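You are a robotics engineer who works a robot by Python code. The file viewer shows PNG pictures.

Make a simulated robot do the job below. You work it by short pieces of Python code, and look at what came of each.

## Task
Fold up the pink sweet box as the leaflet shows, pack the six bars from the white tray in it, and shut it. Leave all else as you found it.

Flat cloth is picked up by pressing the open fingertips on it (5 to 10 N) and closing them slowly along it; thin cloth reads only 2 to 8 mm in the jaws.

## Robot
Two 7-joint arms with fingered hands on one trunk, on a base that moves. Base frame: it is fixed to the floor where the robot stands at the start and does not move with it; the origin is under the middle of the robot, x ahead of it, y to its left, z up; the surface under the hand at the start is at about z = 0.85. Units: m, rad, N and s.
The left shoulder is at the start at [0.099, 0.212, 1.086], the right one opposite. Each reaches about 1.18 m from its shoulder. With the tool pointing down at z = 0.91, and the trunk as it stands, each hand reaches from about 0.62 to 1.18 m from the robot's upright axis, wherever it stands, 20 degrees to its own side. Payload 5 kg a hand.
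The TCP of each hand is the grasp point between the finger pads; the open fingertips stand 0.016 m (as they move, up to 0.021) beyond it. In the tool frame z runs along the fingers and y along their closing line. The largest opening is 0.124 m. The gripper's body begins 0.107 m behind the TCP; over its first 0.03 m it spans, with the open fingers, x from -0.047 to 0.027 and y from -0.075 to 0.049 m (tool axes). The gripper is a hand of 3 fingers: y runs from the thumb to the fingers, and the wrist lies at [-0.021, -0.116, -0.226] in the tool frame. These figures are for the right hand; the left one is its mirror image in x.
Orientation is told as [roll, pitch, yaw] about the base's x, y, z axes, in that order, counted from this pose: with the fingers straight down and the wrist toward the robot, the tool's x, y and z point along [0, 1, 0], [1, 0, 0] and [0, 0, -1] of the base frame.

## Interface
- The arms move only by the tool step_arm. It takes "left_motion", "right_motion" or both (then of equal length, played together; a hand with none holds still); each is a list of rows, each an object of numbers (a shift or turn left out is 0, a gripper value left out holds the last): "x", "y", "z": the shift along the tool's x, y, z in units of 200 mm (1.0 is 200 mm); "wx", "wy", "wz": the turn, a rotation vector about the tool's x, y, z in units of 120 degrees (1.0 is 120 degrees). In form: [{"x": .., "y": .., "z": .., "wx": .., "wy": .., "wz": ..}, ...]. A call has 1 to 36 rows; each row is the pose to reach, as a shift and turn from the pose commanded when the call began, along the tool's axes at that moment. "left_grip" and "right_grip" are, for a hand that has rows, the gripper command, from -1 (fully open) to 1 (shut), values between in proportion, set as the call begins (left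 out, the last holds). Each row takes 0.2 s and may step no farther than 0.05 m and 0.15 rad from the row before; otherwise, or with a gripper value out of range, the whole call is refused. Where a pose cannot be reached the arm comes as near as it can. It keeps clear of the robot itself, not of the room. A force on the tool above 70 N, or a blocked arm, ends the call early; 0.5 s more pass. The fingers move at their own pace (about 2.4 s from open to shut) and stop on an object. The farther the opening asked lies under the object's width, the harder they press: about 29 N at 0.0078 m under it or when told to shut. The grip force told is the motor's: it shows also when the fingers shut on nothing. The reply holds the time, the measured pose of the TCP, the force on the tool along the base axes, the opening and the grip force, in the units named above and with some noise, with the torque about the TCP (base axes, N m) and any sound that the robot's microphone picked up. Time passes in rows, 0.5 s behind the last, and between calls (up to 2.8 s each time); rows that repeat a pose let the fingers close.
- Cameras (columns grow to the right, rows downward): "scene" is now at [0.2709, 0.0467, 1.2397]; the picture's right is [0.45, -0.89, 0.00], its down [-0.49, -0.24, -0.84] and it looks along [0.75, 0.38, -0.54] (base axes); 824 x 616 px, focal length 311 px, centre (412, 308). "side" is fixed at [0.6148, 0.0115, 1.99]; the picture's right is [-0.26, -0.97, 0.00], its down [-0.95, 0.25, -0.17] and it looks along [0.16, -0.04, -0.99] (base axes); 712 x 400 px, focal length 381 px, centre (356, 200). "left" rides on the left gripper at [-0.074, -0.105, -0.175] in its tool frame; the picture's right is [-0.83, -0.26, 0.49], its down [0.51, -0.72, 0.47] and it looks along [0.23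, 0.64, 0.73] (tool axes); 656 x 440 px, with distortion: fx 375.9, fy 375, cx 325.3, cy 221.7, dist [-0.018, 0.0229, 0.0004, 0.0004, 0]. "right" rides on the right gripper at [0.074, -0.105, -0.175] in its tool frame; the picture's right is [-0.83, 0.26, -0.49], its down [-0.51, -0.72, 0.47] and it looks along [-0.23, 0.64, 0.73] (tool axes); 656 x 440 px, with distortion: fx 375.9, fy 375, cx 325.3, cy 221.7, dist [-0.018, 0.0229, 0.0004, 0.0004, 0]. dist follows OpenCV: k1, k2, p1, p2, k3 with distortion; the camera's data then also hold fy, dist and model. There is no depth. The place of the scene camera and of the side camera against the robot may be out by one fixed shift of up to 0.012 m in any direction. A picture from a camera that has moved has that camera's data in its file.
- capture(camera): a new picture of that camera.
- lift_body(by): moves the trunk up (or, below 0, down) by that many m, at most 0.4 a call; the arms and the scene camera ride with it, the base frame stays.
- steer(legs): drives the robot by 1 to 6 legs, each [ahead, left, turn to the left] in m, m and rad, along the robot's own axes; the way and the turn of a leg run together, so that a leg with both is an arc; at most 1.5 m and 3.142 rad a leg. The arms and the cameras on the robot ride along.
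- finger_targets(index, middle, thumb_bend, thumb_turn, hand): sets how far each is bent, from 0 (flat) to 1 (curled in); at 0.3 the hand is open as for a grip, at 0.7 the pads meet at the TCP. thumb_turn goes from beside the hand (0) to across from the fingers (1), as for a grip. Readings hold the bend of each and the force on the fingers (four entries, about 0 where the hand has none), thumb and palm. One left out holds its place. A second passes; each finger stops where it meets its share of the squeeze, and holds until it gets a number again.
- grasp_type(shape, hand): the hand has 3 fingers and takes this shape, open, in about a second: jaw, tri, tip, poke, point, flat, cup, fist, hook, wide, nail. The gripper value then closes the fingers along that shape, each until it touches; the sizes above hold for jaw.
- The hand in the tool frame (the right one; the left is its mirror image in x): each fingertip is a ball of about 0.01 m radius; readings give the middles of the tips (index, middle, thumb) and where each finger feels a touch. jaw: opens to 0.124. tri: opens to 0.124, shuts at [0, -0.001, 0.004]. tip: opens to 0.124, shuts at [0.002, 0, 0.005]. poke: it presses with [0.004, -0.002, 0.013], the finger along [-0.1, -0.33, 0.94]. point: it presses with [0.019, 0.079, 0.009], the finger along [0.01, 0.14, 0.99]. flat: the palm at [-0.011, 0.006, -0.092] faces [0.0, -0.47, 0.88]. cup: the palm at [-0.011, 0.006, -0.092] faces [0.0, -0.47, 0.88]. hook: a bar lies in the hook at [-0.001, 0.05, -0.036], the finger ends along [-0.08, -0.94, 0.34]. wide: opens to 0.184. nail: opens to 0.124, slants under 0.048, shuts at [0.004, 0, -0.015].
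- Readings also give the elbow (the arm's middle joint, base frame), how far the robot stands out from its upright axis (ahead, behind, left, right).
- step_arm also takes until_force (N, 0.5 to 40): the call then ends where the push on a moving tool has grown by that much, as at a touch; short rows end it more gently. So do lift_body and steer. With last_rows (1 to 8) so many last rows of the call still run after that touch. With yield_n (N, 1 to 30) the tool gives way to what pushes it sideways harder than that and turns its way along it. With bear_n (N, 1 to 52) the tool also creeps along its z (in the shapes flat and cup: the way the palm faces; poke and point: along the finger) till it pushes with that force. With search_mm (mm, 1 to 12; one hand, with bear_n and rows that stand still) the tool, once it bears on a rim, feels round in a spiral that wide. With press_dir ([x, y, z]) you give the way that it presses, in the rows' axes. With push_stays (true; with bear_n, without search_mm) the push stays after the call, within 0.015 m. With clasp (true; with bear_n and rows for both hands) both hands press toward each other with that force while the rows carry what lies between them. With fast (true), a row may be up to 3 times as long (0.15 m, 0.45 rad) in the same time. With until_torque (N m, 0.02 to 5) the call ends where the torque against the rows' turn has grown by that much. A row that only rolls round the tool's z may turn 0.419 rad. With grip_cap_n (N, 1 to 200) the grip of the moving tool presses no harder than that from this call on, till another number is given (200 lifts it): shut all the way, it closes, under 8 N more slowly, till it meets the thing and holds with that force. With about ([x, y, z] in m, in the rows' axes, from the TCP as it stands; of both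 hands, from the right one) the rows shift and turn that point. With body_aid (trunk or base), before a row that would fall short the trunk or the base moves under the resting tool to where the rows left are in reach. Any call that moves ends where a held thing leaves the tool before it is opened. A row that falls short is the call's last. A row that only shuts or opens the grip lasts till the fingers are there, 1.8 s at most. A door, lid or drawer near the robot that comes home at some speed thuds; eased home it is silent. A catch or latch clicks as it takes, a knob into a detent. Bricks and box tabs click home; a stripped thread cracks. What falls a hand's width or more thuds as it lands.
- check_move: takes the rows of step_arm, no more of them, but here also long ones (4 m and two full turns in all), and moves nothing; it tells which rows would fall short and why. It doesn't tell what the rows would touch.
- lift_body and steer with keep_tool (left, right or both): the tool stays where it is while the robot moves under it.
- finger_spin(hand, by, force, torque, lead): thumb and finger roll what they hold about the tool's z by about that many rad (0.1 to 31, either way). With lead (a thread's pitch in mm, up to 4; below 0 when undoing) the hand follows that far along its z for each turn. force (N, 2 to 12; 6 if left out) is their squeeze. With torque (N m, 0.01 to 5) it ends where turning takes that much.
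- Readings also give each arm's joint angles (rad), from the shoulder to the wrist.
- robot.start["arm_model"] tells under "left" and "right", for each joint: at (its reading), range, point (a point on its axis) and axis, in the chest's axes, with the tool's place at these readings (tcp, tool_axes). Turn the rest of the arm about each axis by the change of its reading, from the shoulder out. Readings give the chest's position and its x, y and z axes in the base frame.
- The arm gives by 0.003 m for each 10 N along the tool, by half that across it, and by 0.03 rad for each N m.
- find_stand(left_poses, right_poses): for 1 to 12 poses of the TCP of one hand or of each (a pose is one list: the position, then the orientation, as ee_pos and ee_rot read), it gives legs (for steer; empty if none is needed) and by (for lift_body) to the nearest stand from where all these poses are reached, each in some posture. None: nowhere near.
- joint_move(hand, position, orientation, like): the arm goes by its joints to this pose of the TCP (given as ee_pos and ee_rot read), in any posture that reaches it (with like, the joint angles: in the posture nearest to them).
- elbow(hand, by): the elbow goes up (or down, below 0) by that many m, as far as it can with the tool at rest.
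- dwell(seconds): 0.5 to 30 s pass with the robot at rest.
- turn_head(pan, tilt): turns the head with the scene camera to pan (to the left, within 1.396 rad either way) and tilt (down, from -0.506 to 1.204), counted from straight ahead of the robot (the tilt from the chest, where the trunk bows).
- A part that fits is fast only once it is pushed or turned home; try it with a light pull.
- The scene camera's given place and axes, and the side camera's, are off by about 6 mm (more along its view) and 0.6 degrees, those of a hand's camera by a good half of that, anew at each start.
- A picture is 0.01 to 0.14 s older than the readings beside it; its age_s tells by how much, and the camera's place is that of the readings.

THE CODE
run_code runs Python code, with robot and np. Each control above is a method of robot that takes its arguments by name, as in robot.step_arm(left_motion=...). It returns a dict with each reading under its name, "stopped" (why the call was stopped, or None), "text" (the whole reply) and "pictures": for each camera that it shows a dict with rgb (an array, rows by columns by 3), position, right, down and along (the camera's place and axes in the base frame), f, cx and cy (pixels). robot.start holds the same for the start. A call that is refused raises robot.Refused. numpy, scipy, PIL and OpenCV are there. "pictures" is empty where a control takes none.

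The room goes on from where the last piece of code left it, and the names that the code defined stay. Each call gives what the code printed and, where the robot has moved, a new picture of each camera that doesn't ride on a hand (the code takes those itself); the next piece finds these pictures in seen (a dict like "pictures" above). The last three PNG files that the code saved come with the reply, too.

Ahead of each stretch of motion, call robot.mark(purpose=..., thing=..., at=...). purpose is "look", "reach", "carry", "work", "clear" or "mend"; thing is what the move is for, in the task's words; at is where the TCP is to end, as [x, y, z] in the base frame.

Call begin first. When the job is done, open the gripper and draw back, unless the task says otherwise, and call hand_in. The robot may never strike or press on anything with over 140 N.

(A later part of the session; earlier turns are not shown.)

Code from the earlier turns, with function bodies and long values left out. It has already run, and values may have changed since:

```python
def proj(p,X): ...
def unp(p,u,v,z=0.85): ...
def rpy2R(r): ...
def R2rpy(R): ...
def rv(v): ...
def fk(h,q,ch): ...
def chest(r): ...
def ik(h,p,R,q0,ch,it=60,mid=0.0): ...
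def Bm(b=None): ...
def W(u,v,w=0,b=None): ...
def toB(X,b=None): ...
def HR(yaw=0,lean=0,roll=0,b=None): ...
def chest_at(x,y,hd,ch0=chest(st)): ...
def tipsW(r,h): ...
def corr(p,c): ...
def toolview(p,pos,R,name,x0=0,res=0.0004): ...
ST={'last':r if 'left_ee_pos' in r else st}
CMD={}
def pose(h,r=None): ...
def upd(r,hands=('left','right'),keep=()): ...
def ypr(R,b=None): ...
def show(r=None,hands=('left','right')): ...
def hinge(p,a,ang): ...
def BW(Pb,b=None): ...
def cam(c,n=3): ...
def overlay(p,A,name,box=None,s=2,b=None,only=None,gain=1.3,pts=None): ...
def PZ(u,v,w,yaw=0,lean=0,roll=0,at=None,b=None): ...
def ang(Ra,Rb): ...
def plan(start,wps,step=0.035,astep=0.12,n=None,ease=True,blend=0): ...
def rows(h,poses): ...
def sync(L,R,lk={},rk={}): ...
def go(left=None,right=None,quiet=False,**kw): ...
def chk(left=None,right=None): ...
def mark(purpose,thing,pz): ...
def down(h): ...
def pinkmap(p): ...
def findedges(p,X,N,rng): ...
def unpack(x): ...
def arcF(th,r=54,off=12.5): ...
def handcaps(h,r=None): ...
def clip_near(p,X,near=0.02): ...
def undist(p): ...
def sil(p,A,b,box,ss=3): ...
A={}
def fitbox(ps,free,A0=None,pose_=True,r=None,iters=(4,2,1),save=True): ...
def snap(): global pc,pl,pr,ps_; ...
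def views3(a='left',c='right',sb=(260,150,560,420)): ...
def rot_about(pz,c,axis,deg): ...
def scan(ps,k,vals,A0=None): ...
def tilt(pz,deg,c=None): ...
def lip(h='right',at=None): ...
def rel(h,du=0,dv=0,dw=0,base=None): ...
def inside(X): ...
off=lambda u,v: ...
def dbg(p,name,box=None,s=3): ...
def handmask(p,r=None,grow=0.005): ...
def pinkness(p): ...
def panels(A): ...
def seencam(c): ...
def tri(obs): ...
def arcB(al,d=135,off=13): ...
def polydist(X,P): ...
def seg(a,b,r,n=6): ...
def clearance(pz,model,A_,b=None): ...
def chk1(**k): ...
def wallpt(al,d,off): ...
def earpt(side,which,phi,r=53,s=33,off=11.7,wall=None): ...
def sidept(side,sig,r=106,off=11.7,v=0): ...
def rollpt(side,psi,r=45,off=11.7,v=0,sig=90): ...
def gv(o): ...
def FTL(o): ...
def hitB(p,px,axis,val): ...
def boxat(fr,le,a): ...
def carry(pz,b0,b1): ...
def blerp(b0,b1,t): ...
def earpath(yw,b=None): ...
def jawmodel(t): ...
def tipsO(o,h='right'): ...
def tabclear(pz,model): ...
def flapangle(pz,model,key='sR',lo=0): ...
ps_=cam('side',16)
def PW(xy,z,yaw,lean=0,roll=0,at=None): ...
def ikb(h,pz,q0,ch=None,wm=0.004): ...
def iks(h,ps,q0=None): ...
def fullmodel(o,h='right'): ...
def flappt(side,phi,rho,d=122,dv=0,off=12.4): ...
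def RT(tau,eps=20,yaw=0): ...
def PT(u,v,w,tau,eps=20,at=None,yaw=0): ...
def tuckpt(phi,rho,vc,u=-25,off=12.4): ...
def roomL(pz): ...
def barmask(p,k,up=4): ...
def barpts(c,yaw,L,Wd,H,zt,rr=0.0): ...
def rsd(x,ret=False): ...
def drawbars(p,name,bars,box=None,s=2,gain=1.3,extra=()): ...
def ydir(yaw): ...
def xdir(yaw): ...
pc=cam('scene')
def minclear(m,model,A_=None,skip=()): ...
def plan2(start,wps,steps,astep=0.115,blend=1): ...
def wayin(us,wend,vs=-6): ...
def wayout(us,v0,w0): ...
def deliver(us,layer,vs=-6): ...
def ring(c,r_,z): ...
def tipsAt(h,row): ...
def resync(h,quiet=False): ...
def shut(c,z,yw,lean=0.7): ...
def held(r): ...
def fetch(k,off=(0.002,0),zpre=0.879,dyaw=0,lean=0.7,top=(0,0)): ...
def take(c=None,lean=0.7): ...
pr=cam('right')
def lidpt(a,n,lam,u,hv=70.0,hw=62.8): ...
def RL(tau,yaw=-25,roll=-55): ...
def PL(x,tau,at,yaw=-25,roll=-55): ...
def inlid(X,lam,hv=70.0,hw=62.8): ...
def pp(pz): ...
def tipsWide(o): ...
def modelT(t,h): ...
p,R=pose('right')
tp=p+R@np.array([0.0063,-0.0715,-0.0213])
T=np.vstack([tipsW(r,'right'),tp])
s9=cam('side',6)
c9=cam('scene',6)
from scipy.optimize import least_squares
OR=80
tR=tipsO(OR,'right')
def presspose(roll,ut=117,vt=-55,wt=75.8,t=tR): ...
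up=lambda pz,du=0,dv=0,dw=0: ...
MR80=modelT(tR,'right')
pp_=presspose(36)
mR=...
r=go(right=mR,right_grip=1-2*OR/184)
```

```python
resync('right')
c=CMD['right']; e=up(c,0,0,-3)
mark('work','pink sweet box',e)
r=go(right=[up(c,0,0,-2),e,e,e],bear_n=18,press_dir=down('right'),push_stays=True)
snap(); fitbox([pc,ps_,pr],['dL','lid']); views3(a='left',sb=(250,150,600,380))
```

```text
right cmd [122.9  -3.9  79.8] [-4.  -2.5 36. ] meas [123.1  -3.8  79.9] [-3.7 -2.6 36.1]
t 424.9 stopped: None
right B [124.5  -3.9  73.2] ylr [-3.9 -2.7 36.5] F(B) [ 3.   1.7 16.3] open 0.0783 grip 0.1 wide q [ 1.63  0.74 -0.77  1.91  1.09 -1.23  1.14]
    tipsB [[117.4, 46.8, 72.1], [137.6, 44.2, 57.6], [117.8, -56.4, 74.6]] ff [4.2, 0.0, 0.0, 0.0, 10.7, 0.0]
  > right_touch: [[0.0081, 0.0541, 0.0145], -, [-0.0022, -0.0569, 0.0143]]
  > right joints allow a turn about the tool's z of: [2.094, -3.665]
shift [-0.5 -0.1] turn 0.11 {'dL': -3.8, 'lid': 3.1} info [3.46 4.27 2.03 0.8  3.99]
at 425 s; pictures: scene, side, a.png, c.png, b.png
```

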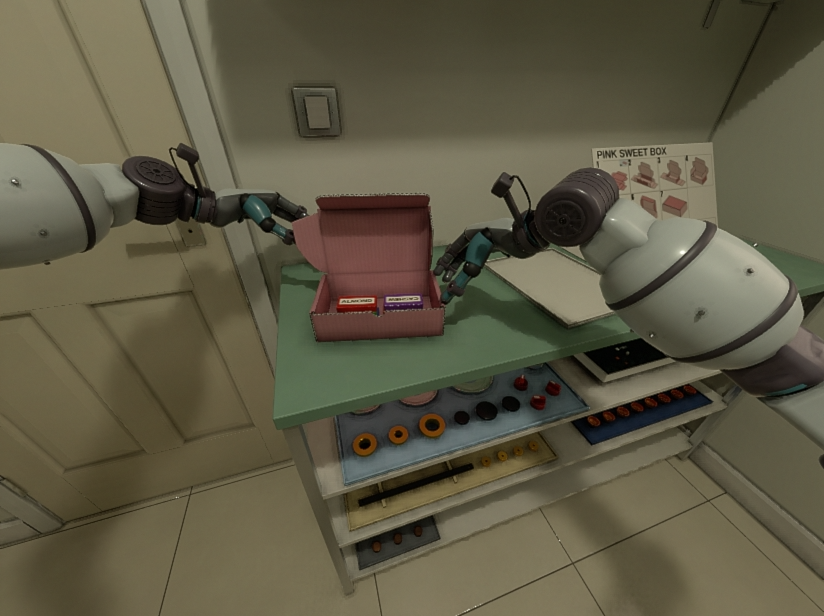

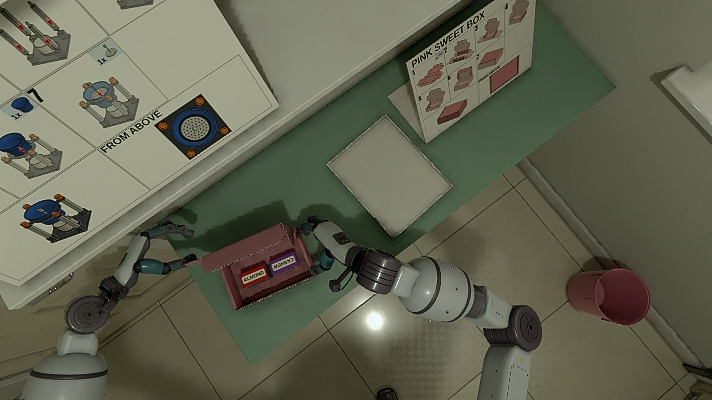

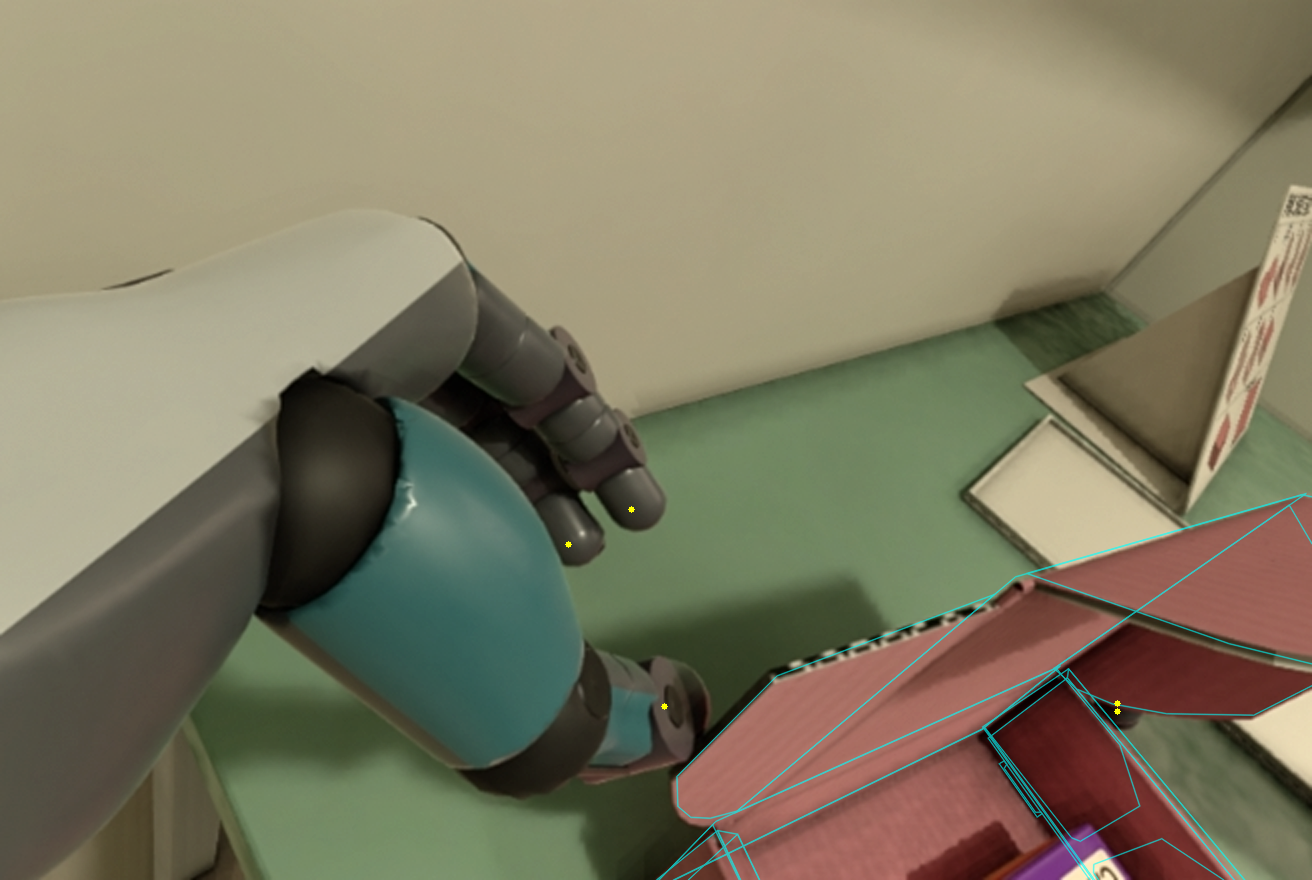

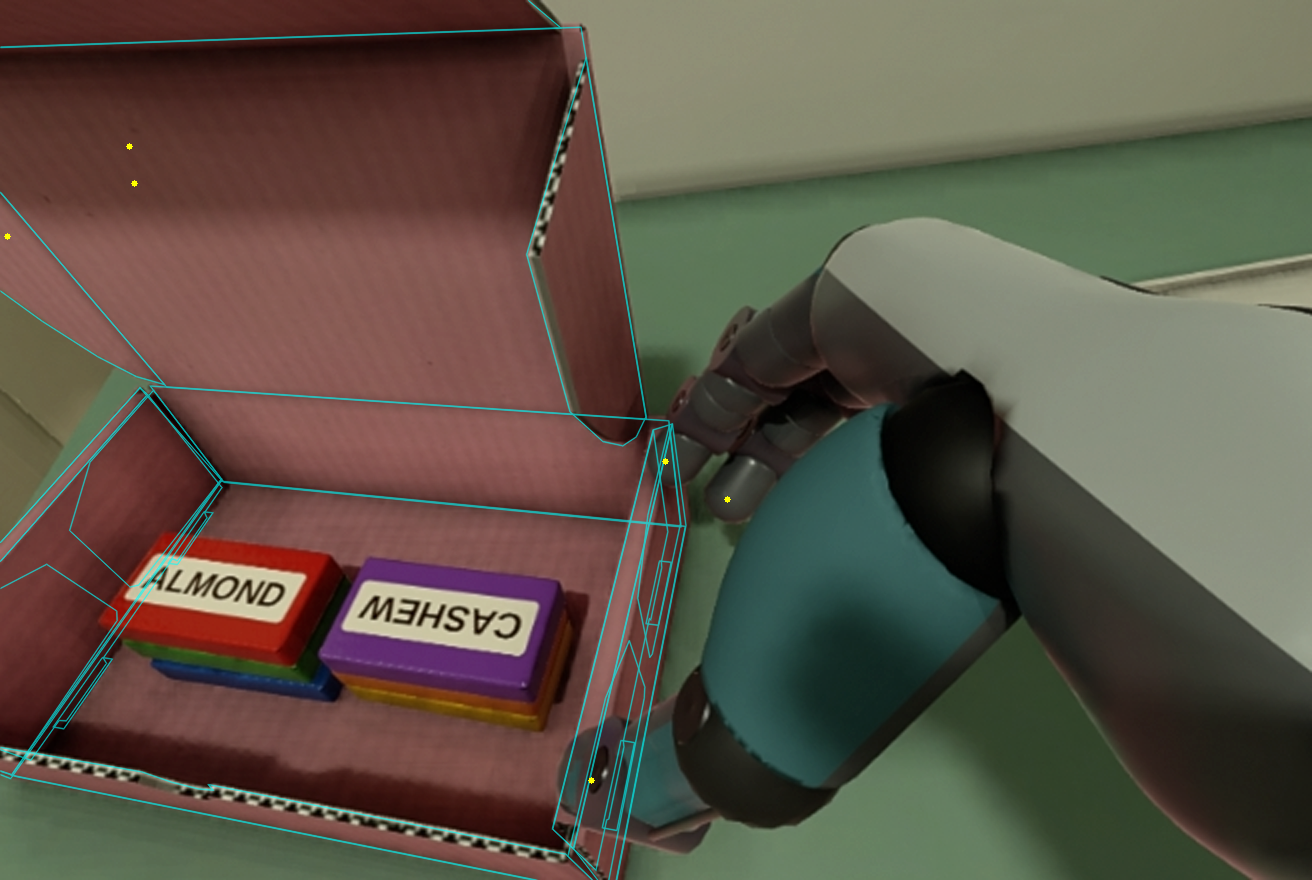

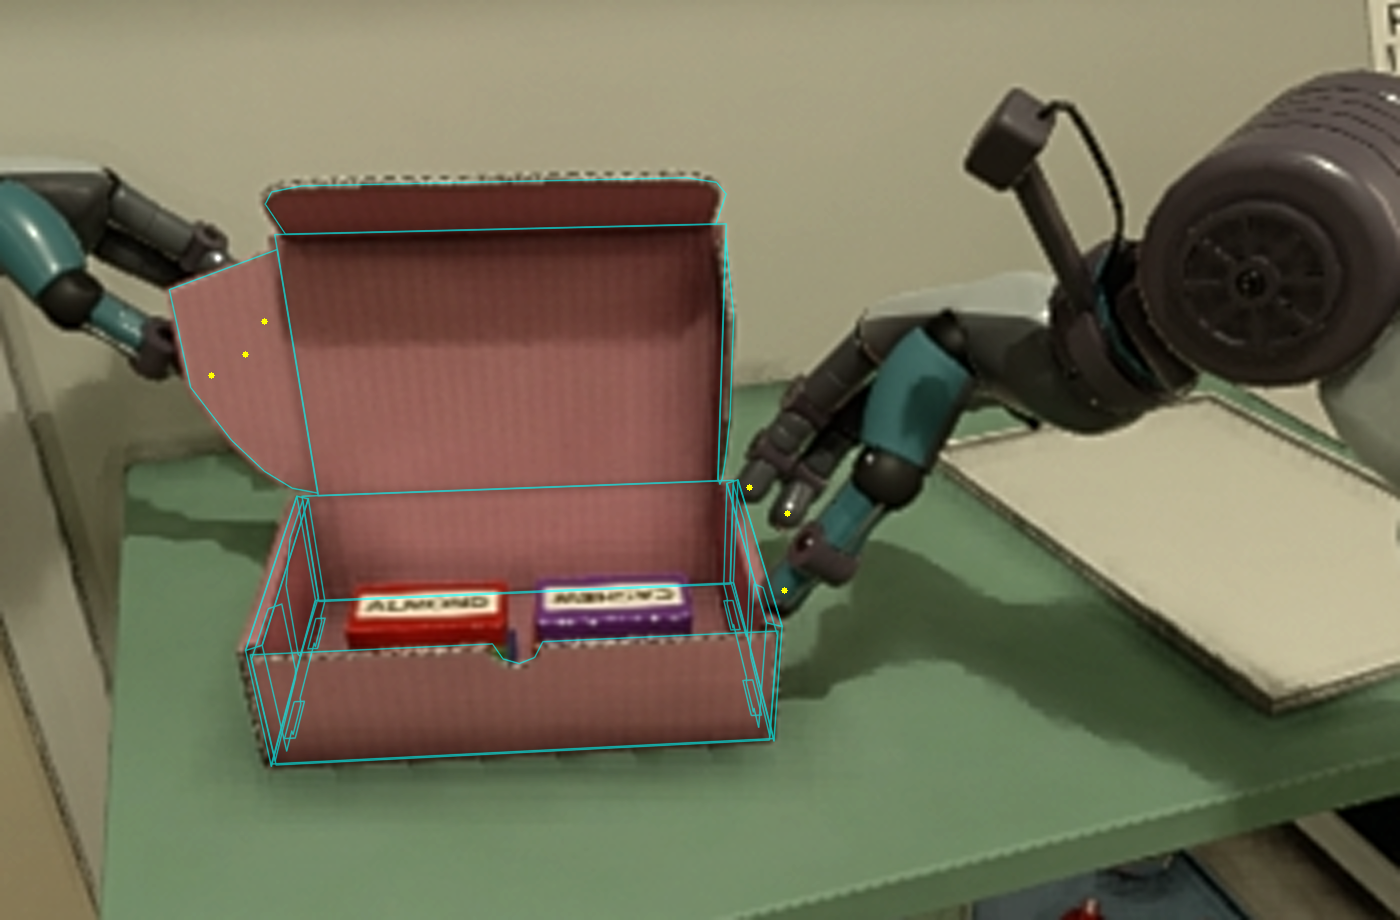

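```python
resync('right')
c=CMD['right']; th=tipsW(ST['last'],'right')[2]
def rot_about(pz,pt,axis,deg):
    Q=rv(np.array(axis)*np.radians(deg)); return pt+Q@(pz[0]-pt),Q@pz[1]
e1=rot_about(c,th,Bm()[:,0],-0.8); e=rot_about(c,th,Bm()[:,0],-1.6)
mark('work','pink sweet box',e)
r=go(right=[e1,e,e],bear_n=26,press_dir=down('right'),push_stays=True)
snap(); fitbox([pc,ps_,pr],['dL','lid']); show(hands=('left',)); overlay(pr,A,'c.png',pts=tipsW(r,'right'))
```

```text
right cmd [123.  -4.  63.] [-4.1 -2.6 36. ] meas [125.   -4.1  73.2] [-4.  -2.7 36.5]
t 426.1 stopped: None
right B [127.8  -4.8  72.2] ylr [-4.4 -3.1 36.8] F(B) [ 5.6  0.3 23.8] open 0.0814 grip 0.0 wide q [ 1.63  0.74 -0.77  1.9   1.09 -1.23  1.14]
    tipsB [[120.8, 46.3, 71.8], [141.2, 43.1, 56.2], [122.6, -55.6, 70.2]] ff [13.4, 0.0, 0.0, 0.1, 10.1, 0.0]
  > right_touch: [[0.0105, 0.0537, 0.015], -, [-0.0006, -0.0572, 0.0143]]
  > right joints allow a turn about the tool's z of: [2.618, -3.665]
shift [ 0.1 -0.8] turn 0.08 {'dL': -3.5, 'lid': 3.0} info [3.53 4.13 2.15 0.76 4.  ]
t 426.1 stopped: None
left B [-148.3  127.1  126. ] ylr [-11.4  -0.  -55.1] F(B) [ 0.4  0.1 -0.4] open 0.0416 grip 0.0 jaw q [-0.74  2.2   1.28  1.4   2.58 -0.62  0.14]
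    tipsB [[-134.0, 154.8, 129.9], [-148.1, 157.5, 110.8], [-151.1, 94.9, 124.1]] ff [0.0, 0.0, 0.1, 0.0, 0.0, 0.0]
  > right_touch: [[0.0105, 0.0537, 0.015], -, [-0.0006, -0.0572, 0.0143]]
  > right joints allow a turn about the tool's z of: [2.618, -3.665]
at 426 s; pictures: scene, side, c.png
```

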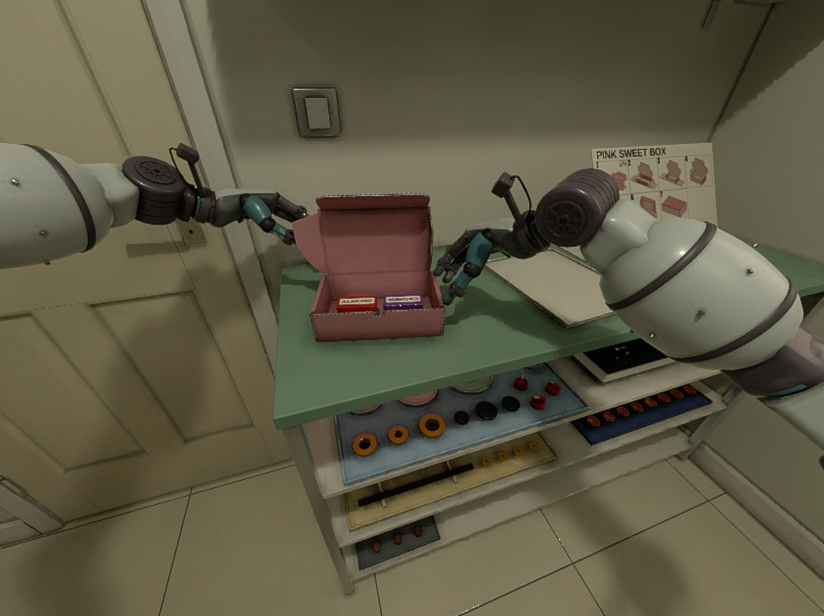

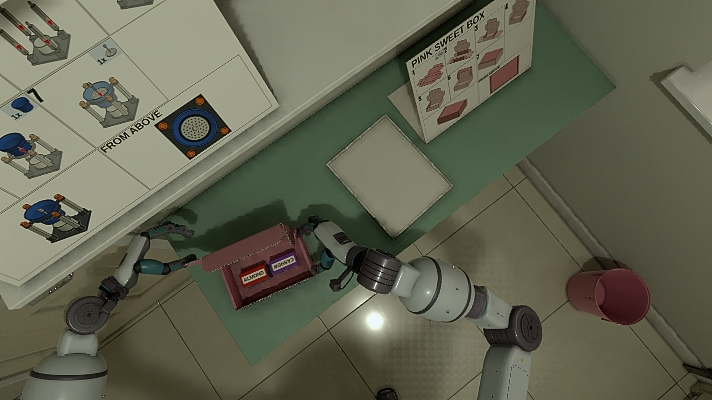

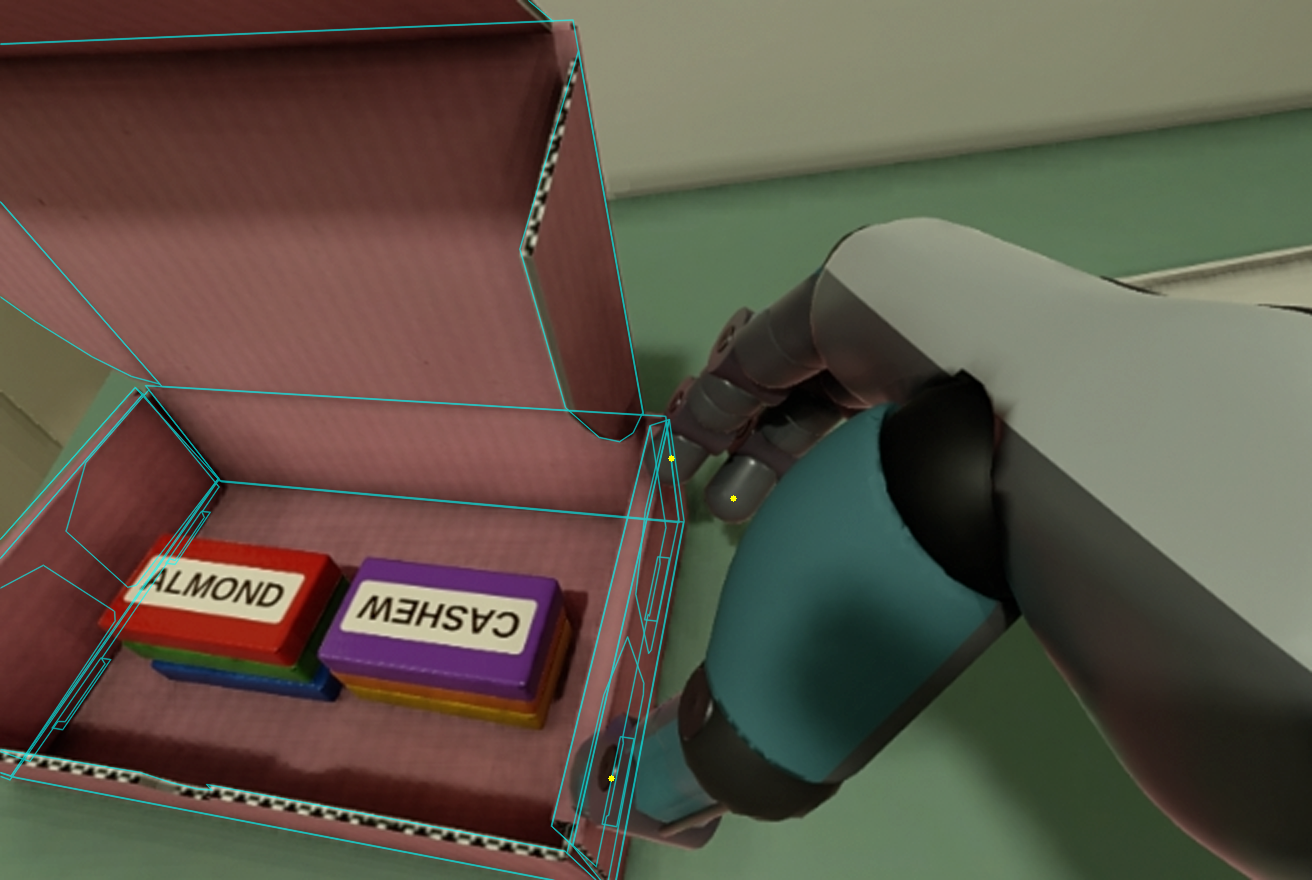

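```python
p8=cam('right',8)
pts=[W(u,v,64.5) for u in (108,113,118) for v in (-30,-10,10)]
overlay(p8,None,'a.png',box=(260,190,380,440),s=4,gain=1.9)
overlay(p8,None,'c.png',box=(260,190,380,440),s=4,gain=1.9,pts=pts)
g=p8['rgb'].astype(float).sum(2)
from scipy.ndimage import map_coordinates
for v in (-30,-15,0,15):
    us=np.arange(102,125,1.0); q=proj(p8,np.array([W(u,v,64.5) for u in us]))
    print(v,map_coordinates(g,[q[:,1],q[:,0]],order=1).round(0).astype(int).tolist())
print(us.astype(int).tolist(), toB(p8['position']))
```

```text
-30 [36, 107, 144, 147, 149, 158, 205, 239, 247, 253, 254, 252, 246, 234, 212, 139, 136, 146, 153, 154, 157, 159, 159]
-15 [49, 129, 185, 189, 195, 212, 228, 253, 259, 265, 267, 263, 255, 246, 227, 151, 153, 158, 161, 160, 157, 157, 149]
0 [197, 201, 204, 198, 200, 207, 223, 247, 254, 259, 261, 257, 252, 241, 216, 142, 150, 154, 157, 154, 147, 141, 138]
15 [197, 200, 199, 194, 187, 186, 216, 243, 247, 253, 255, 252, 245, 236, 219, 132, 131, 139, 143, 144, 145, 147, 136]
[102, 103, 104, 105, 106, 107, 108, 109, 110, 111, 112, 113, 114, 115, 116, 117, 118, 119, 120, 121, 122, 123, 124] [ 164.891 -105.636  263.606]
at 426 s; pictures: a.png, c.png
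```

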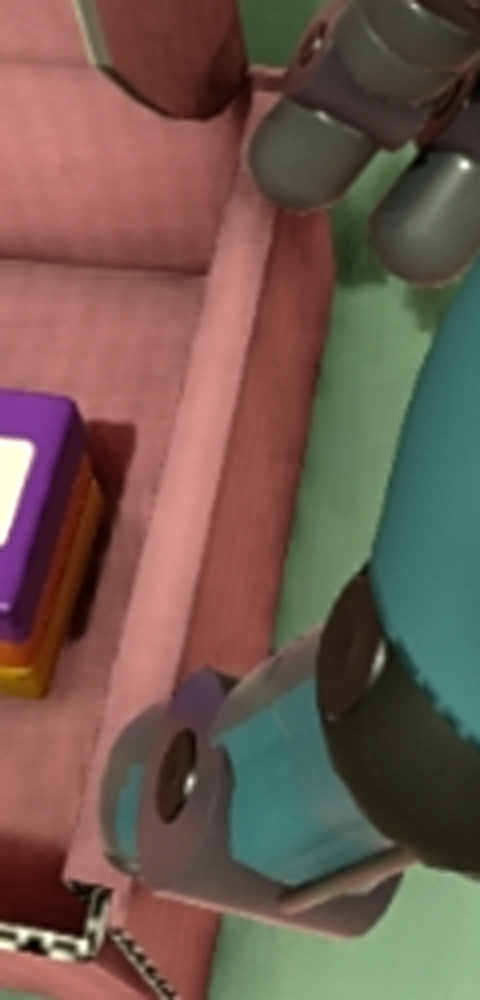

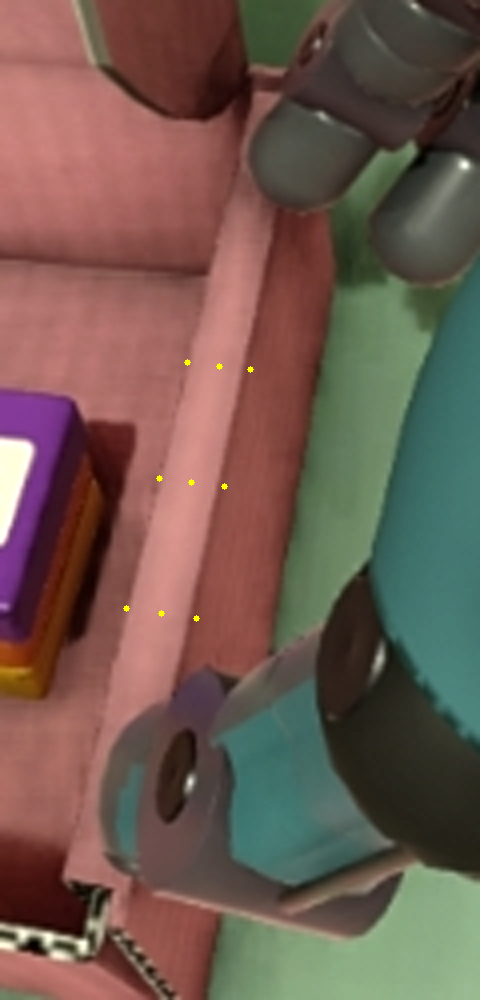

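```python
resync('right')
OR=52; tR=tipsO(OR,'right')
pp_=presspose(24,ut=112.3,vt=-57,wt=75.8,t=tR); print(pp(pp_),toB(pp_[0]+tR@pp_[1].T).round(1))
c=CMD['right']; m_=pose('right')
a1=(W(126,-4.5,73),c[1]); mid=plan(a1,[up(pp_,1,0,6)],n=3,ease=False)
mR=[a1,up(mid[0],2,0,5),up(mid[1],1,0,3),mid[2],up(pp_,0,0,2.5)]
for i,pz in enumerate(mR):
    o=max(OR,80-11*(i+1)); print('R',i,pp(pz),o,minclear([pz],modelT(tipsWide(o),'right')),toB(pz[0]+tipsWide(o)@pz[1].T).round(0).tolist())
print(chk1(right=mR))
mark('mend','pink sweet box',mR[-1])
r=go(right=mR,right_grip=1-2*OR/184)
```

```text
right cmd [122.9  -3.8  56.5] [-4.2 -4.1 35.9] meas [127.7  -4.2  72.2] [-4.4 -3.1 36.8]
([118.2, -20.8, 78.1], [-6.7, -2.2, 24.0]) [[112.3  16.6  75.8]
 [134.9  13.5  65.6]
 [112.3 -57.   75.8]]
R 0 ([126.0, -4.5, 73.0], [-4.2, -4.1, 35.9]) 69 [(-3.9, 'idx', 'sR')] [[119.0, 41.0, 71.0], [139.0, 39.0, 57.0], [121.0, -49.0, 73.0]]
R 1 ([125.7, -9.9, 81.7], [-5.1, -3.5, 31.9]) 58 [(4.0, 'idx', 'pR')] [[119.0, 30.0, 80.0], [140.0, 28.0, 67.0], [120.0, -49.0, 81.0]]
R 2 ([122.5, -15.4, 83.4], [-5.9, -2.9, 28.0]) 52 [(4.4, 'th', 'sR')] [[116.0, 22.0, 82.0], [138.0, 19.0, 70.0], [117.0, -52.0, 82.0]]
R 3 ([119.2, -20.8, 84.1], [-6.7, -2.2, 24.0]) 52 [(4.5, 'th', 'pR')] [[113.0, 17.0, 82.0], [136.0, 13.0, 72.0], [113.0, -57.0, 82.0]]
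R 4 ([118.2, -20.8, 80.6], [-6.7, -2.2, 24.0]) 52 [(1.0, 'th', 'pR')] [[112.0, 17.0, 78.0], [135.0, 13.0, 68.0], [112.0, -57.0, 78.0]]
every row is in reach
t 427.6 stopped: None
right B [118.5 -20.1  81.4] ylr [-6.8 -2.  23.9] F(B) [ 0.1 -0.3 -0.1] open 0.0515 grip 0.2 wide q [ 1.74  0.7  -0.86  1.96  0.98 -1.45  1.2 ]
    tipsB [[113.1, 15.9, 78.4], [135.1, 13.9, 69.5], [112.1, -56.0, 79.9]] ff [0.1, 0.0, 0.0, 0.0, 0.0, 0.0]
  > right joints allow a turn about the tool's z of: [2.618, -3.84]
at 428 s; pictures: scene, side
```

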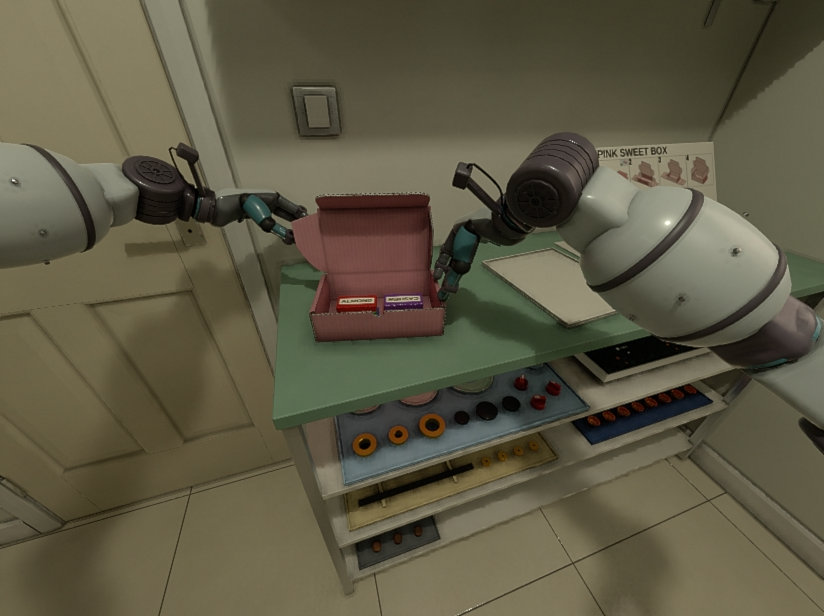

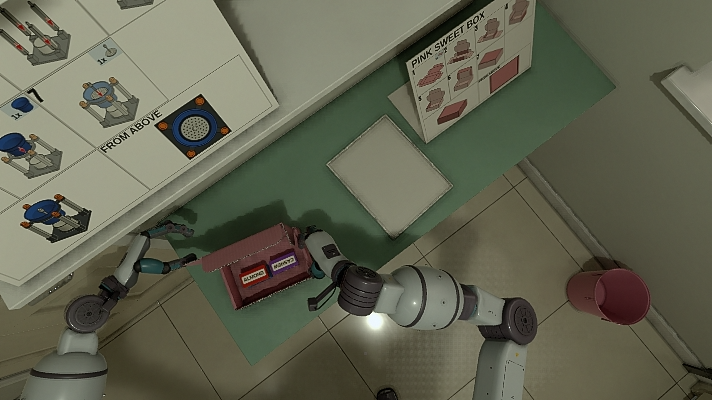

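```python
resync('right')
c=CMD['right']; th=tipsW(ST['last'],'right')[2]
e=up(rot_about(c,th,Bm()[:,0],-0.8),0,0,-3)
dirW=Bm()@np.array([-np.sin(np.radians(7)),0,-np.cos(np.radians(7))])
mark('work','pink sweet box',e)
r=go(right=[up(c,0,0,-2),e,e,e],bear_n=24,press_dir=[float(x) for x in c[1].T@dirW],push_stays=True)
snap(); fitbox([pc,ps_,pr],['dL','lid']); show(hands=('left',)); views3(a='left',sb=(250,150,600,380))
```

```text
right cmd [118.3 -20.8  80.7] [-6.7 -2.2 24. ] meas [118.5 -20.1  81.4] [-6.8 -2.  23.9]
t 428.9 stopped: None
right B [117.8 -22.4  77.4] ylr [-6.8 -3.3 24.3] F(B) [ 2.5  1.7 24.2] open 0.0522 grip 0.1 wide q [ 1.74  0.7  -0.85  1.95  0.99 -1.45  1.2 ]
    tipsB [[111.9, 14.4, 74.1], [134.1, 11.3, 65.8], [109.2, -57.5, 76.5]] ff [6.4, 0.1, 0.0, 0.1, 17.4, 0.0]
  > right_touch: [[0.0055, 0.0383, 0.0148], -, [-0.0066, -0.0388, 0.0149]]
  > right joints allow a turn about the tool's z of: [2.618, -3.84]
shift [-0.8  0.3] turn 0.08 {'dL': -4.7, 'lid': 3.1} info [3.36 4.03 2.28 0.59 3.46]
t 428.9 stopped: None
left B [-147.7  126.9  124.5] ylr [-11.4  -0.  -55.1] F(B) [-0.  -0.1  0.9] open 0.0416 grip 0.0 jaw q [-0.74  2.2   1.28  1.4   2.58 -0.62  0.14]
    tipsB [[-133.3, 154.6, 128.4], [-147.5, 157.3, 109.3], [-150.6, 94.8, 122.6]] ff [0.1, 0.0, 0.1, 0.0, 0.0, 0.1]
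  > right_touch: [[0.0055, 0.0383, 0.0148], -, [-0.0066, -0.0388, 0.0149]]
  > right joints allow a turn about the tool's z of: [2.618, -3.84]
at 429 s; pictures: scene, side, a.png, c.png, b.png
```

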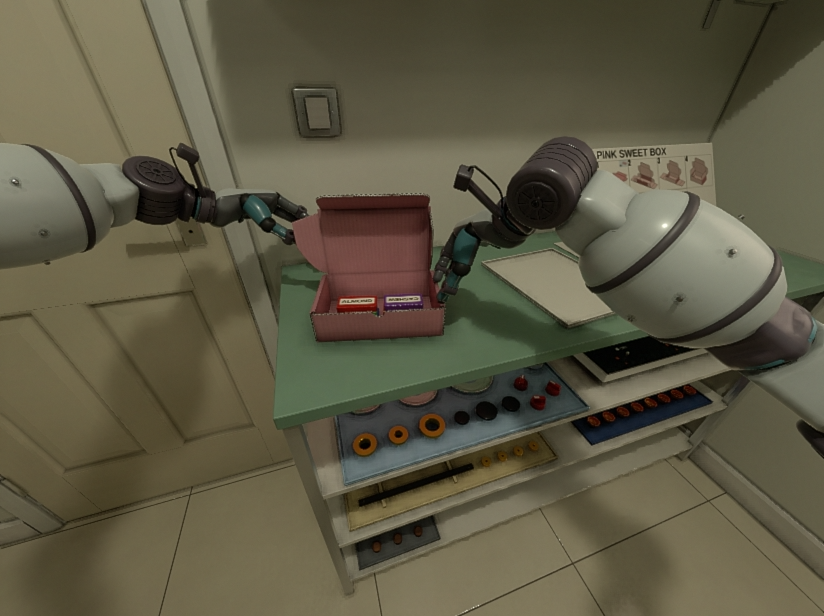

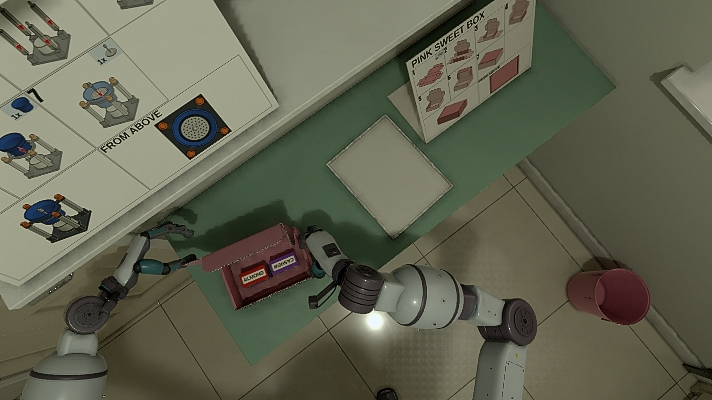

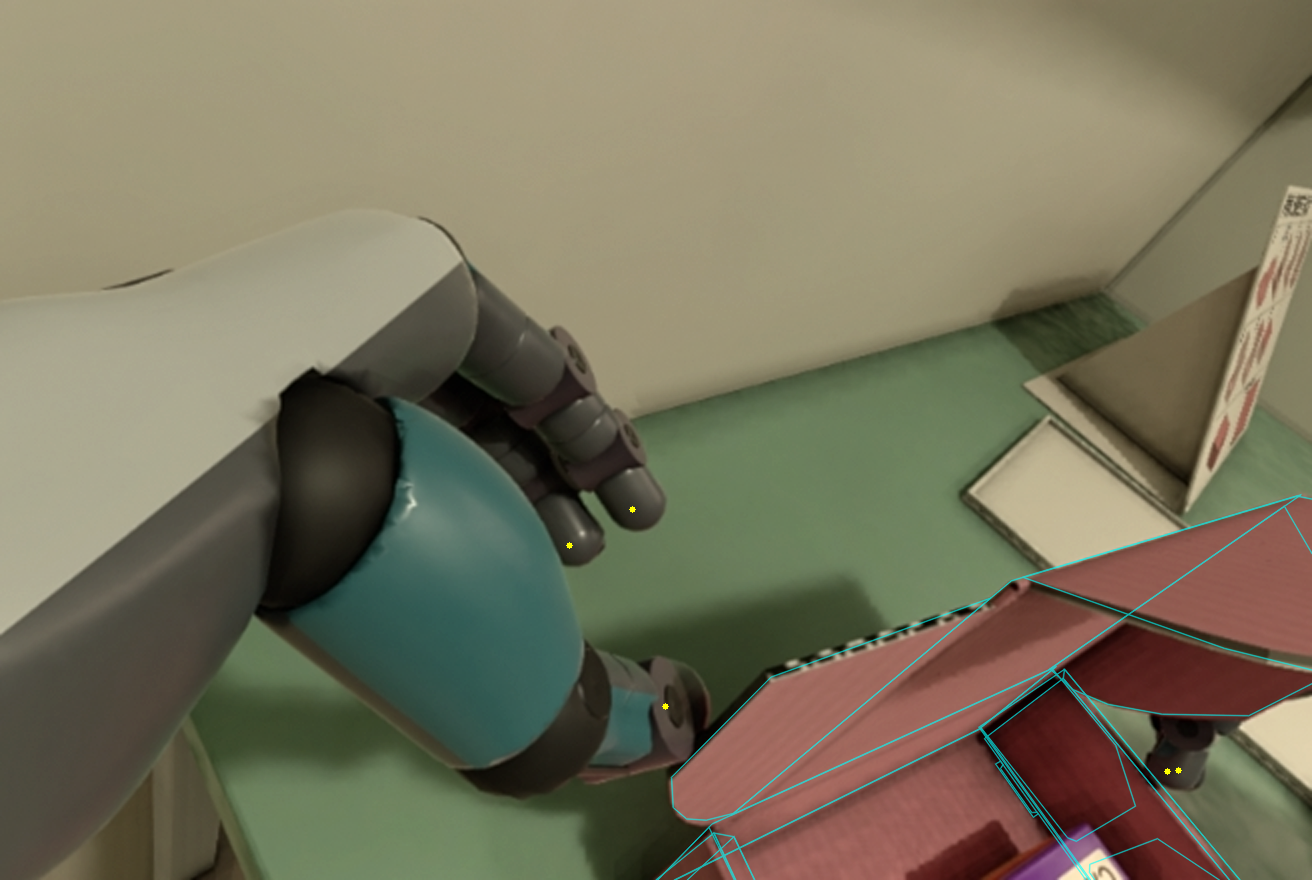

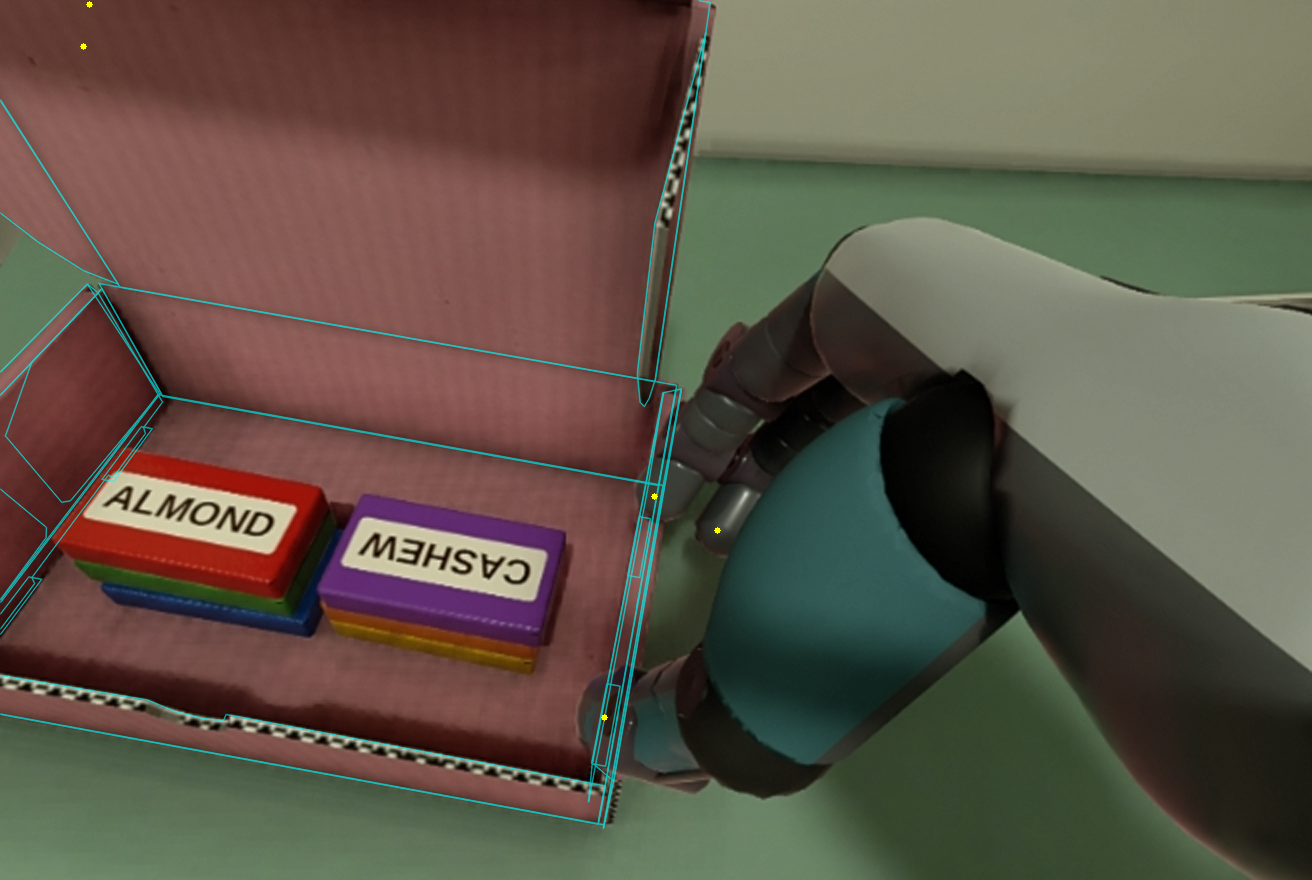

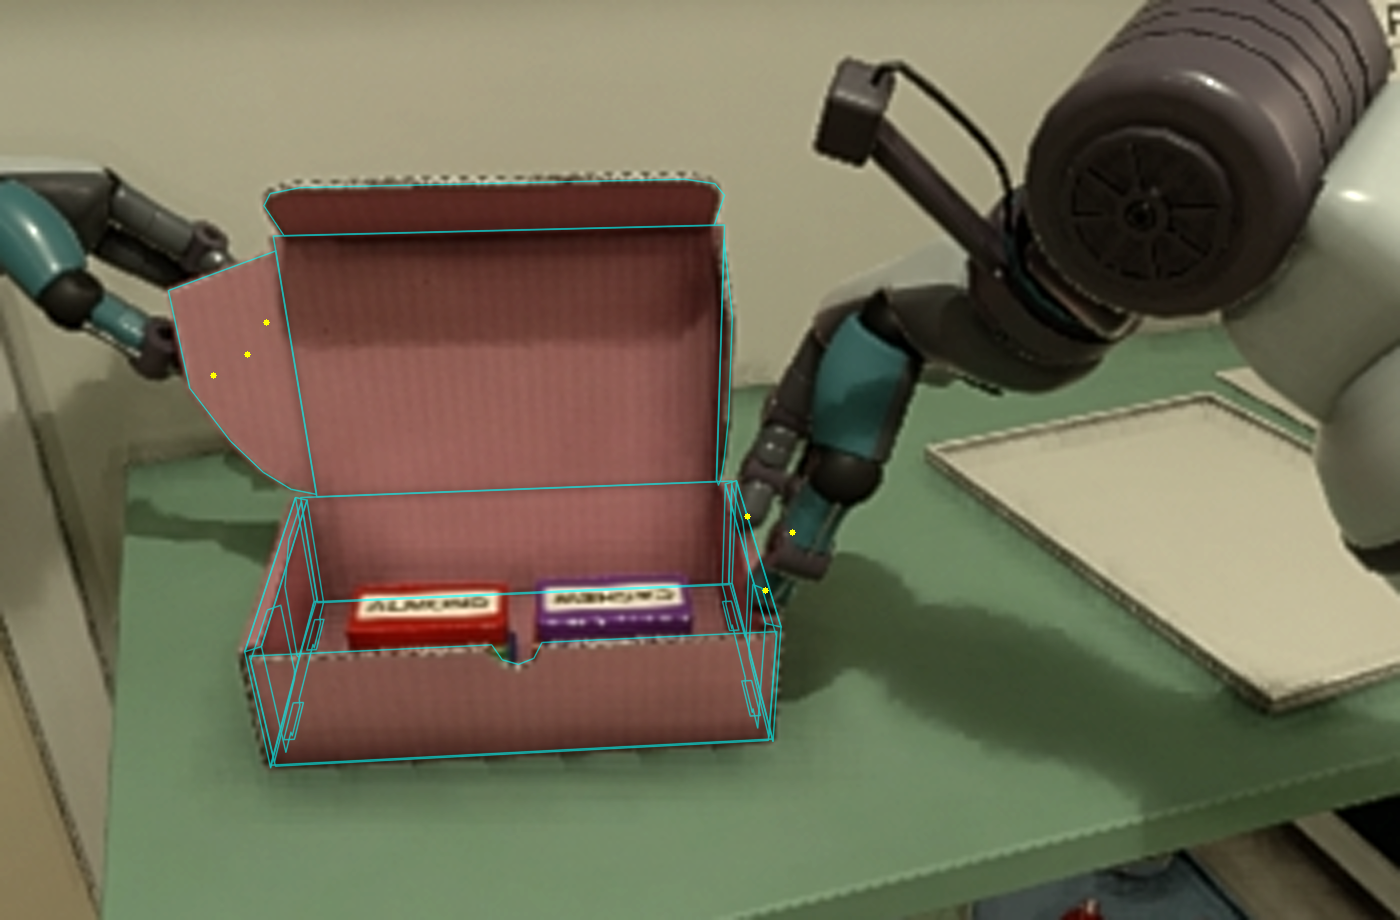

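```python
pl8=cam('left',6); pc8=cam('scene',8); ps8=cam('side',8); pr8=cam('right',6)
r=ST['last']; print(r['left_fingertips'],r['left_bend'],r['right_fingertips'],r['right_bend'])
def grid(p,box,s,name,gain=1.8,pts=None):
    overlay(p,None,name,box=box,s=s,gain=gain,pts=pts)
TL=tipsW(r,'left')
grid(pl8,(120,160,380,420),4,'a.png',pts=TL)
grid(pc8,(215,175,325,255),10,'b.png',pts=TL)
grid(ps8,(110,205,210,290),10,'c.png',pts=TL)
print(panels(dict(A,b=90,lid=0,dL=90))['dL'].round(1)); print(panels(dict(A,b=90,lid=0,tuck=0))['tuck'].round(1))
```

```text
[[-0.0081, 0.03, 0.0048], [0.0158, 0.0298, 0.0039], [-0.0005, -0.0321, 0.004]] [0.56, 0.57, 0.57, 1.0] [[0.0088, 0.036, 0.0053], [-0.015, 0.036, 0.0037], [0.0027, -0.0358, 0.0045]] [0.53, 0.53, 0.53, 1.0]
[[-104.9   69.1   65. ]
 [-104.9   56.4   68. ]
 [-104.9   43.6   77.8]
 [-104.9   29.9   95.4]
 [-104.9   15.2  123.8]
 [-104.9   15.2  172.9]
 [-104.9   69.1  191.5]]
[[-100.    69.1  198.4]
 [ 100.    69.1  198.4]
 [ 100.    69.1  236.6]
 [  94.1   69.1  250.3]
 [  80.4   69.1  256.2]
 [ -80.4   69.1  256.2]
 [ -94.1   69.1  250.3]
 [-100.    69.1  236.6]]
at 429 s; pictures: a.png, b.png, c.png
```

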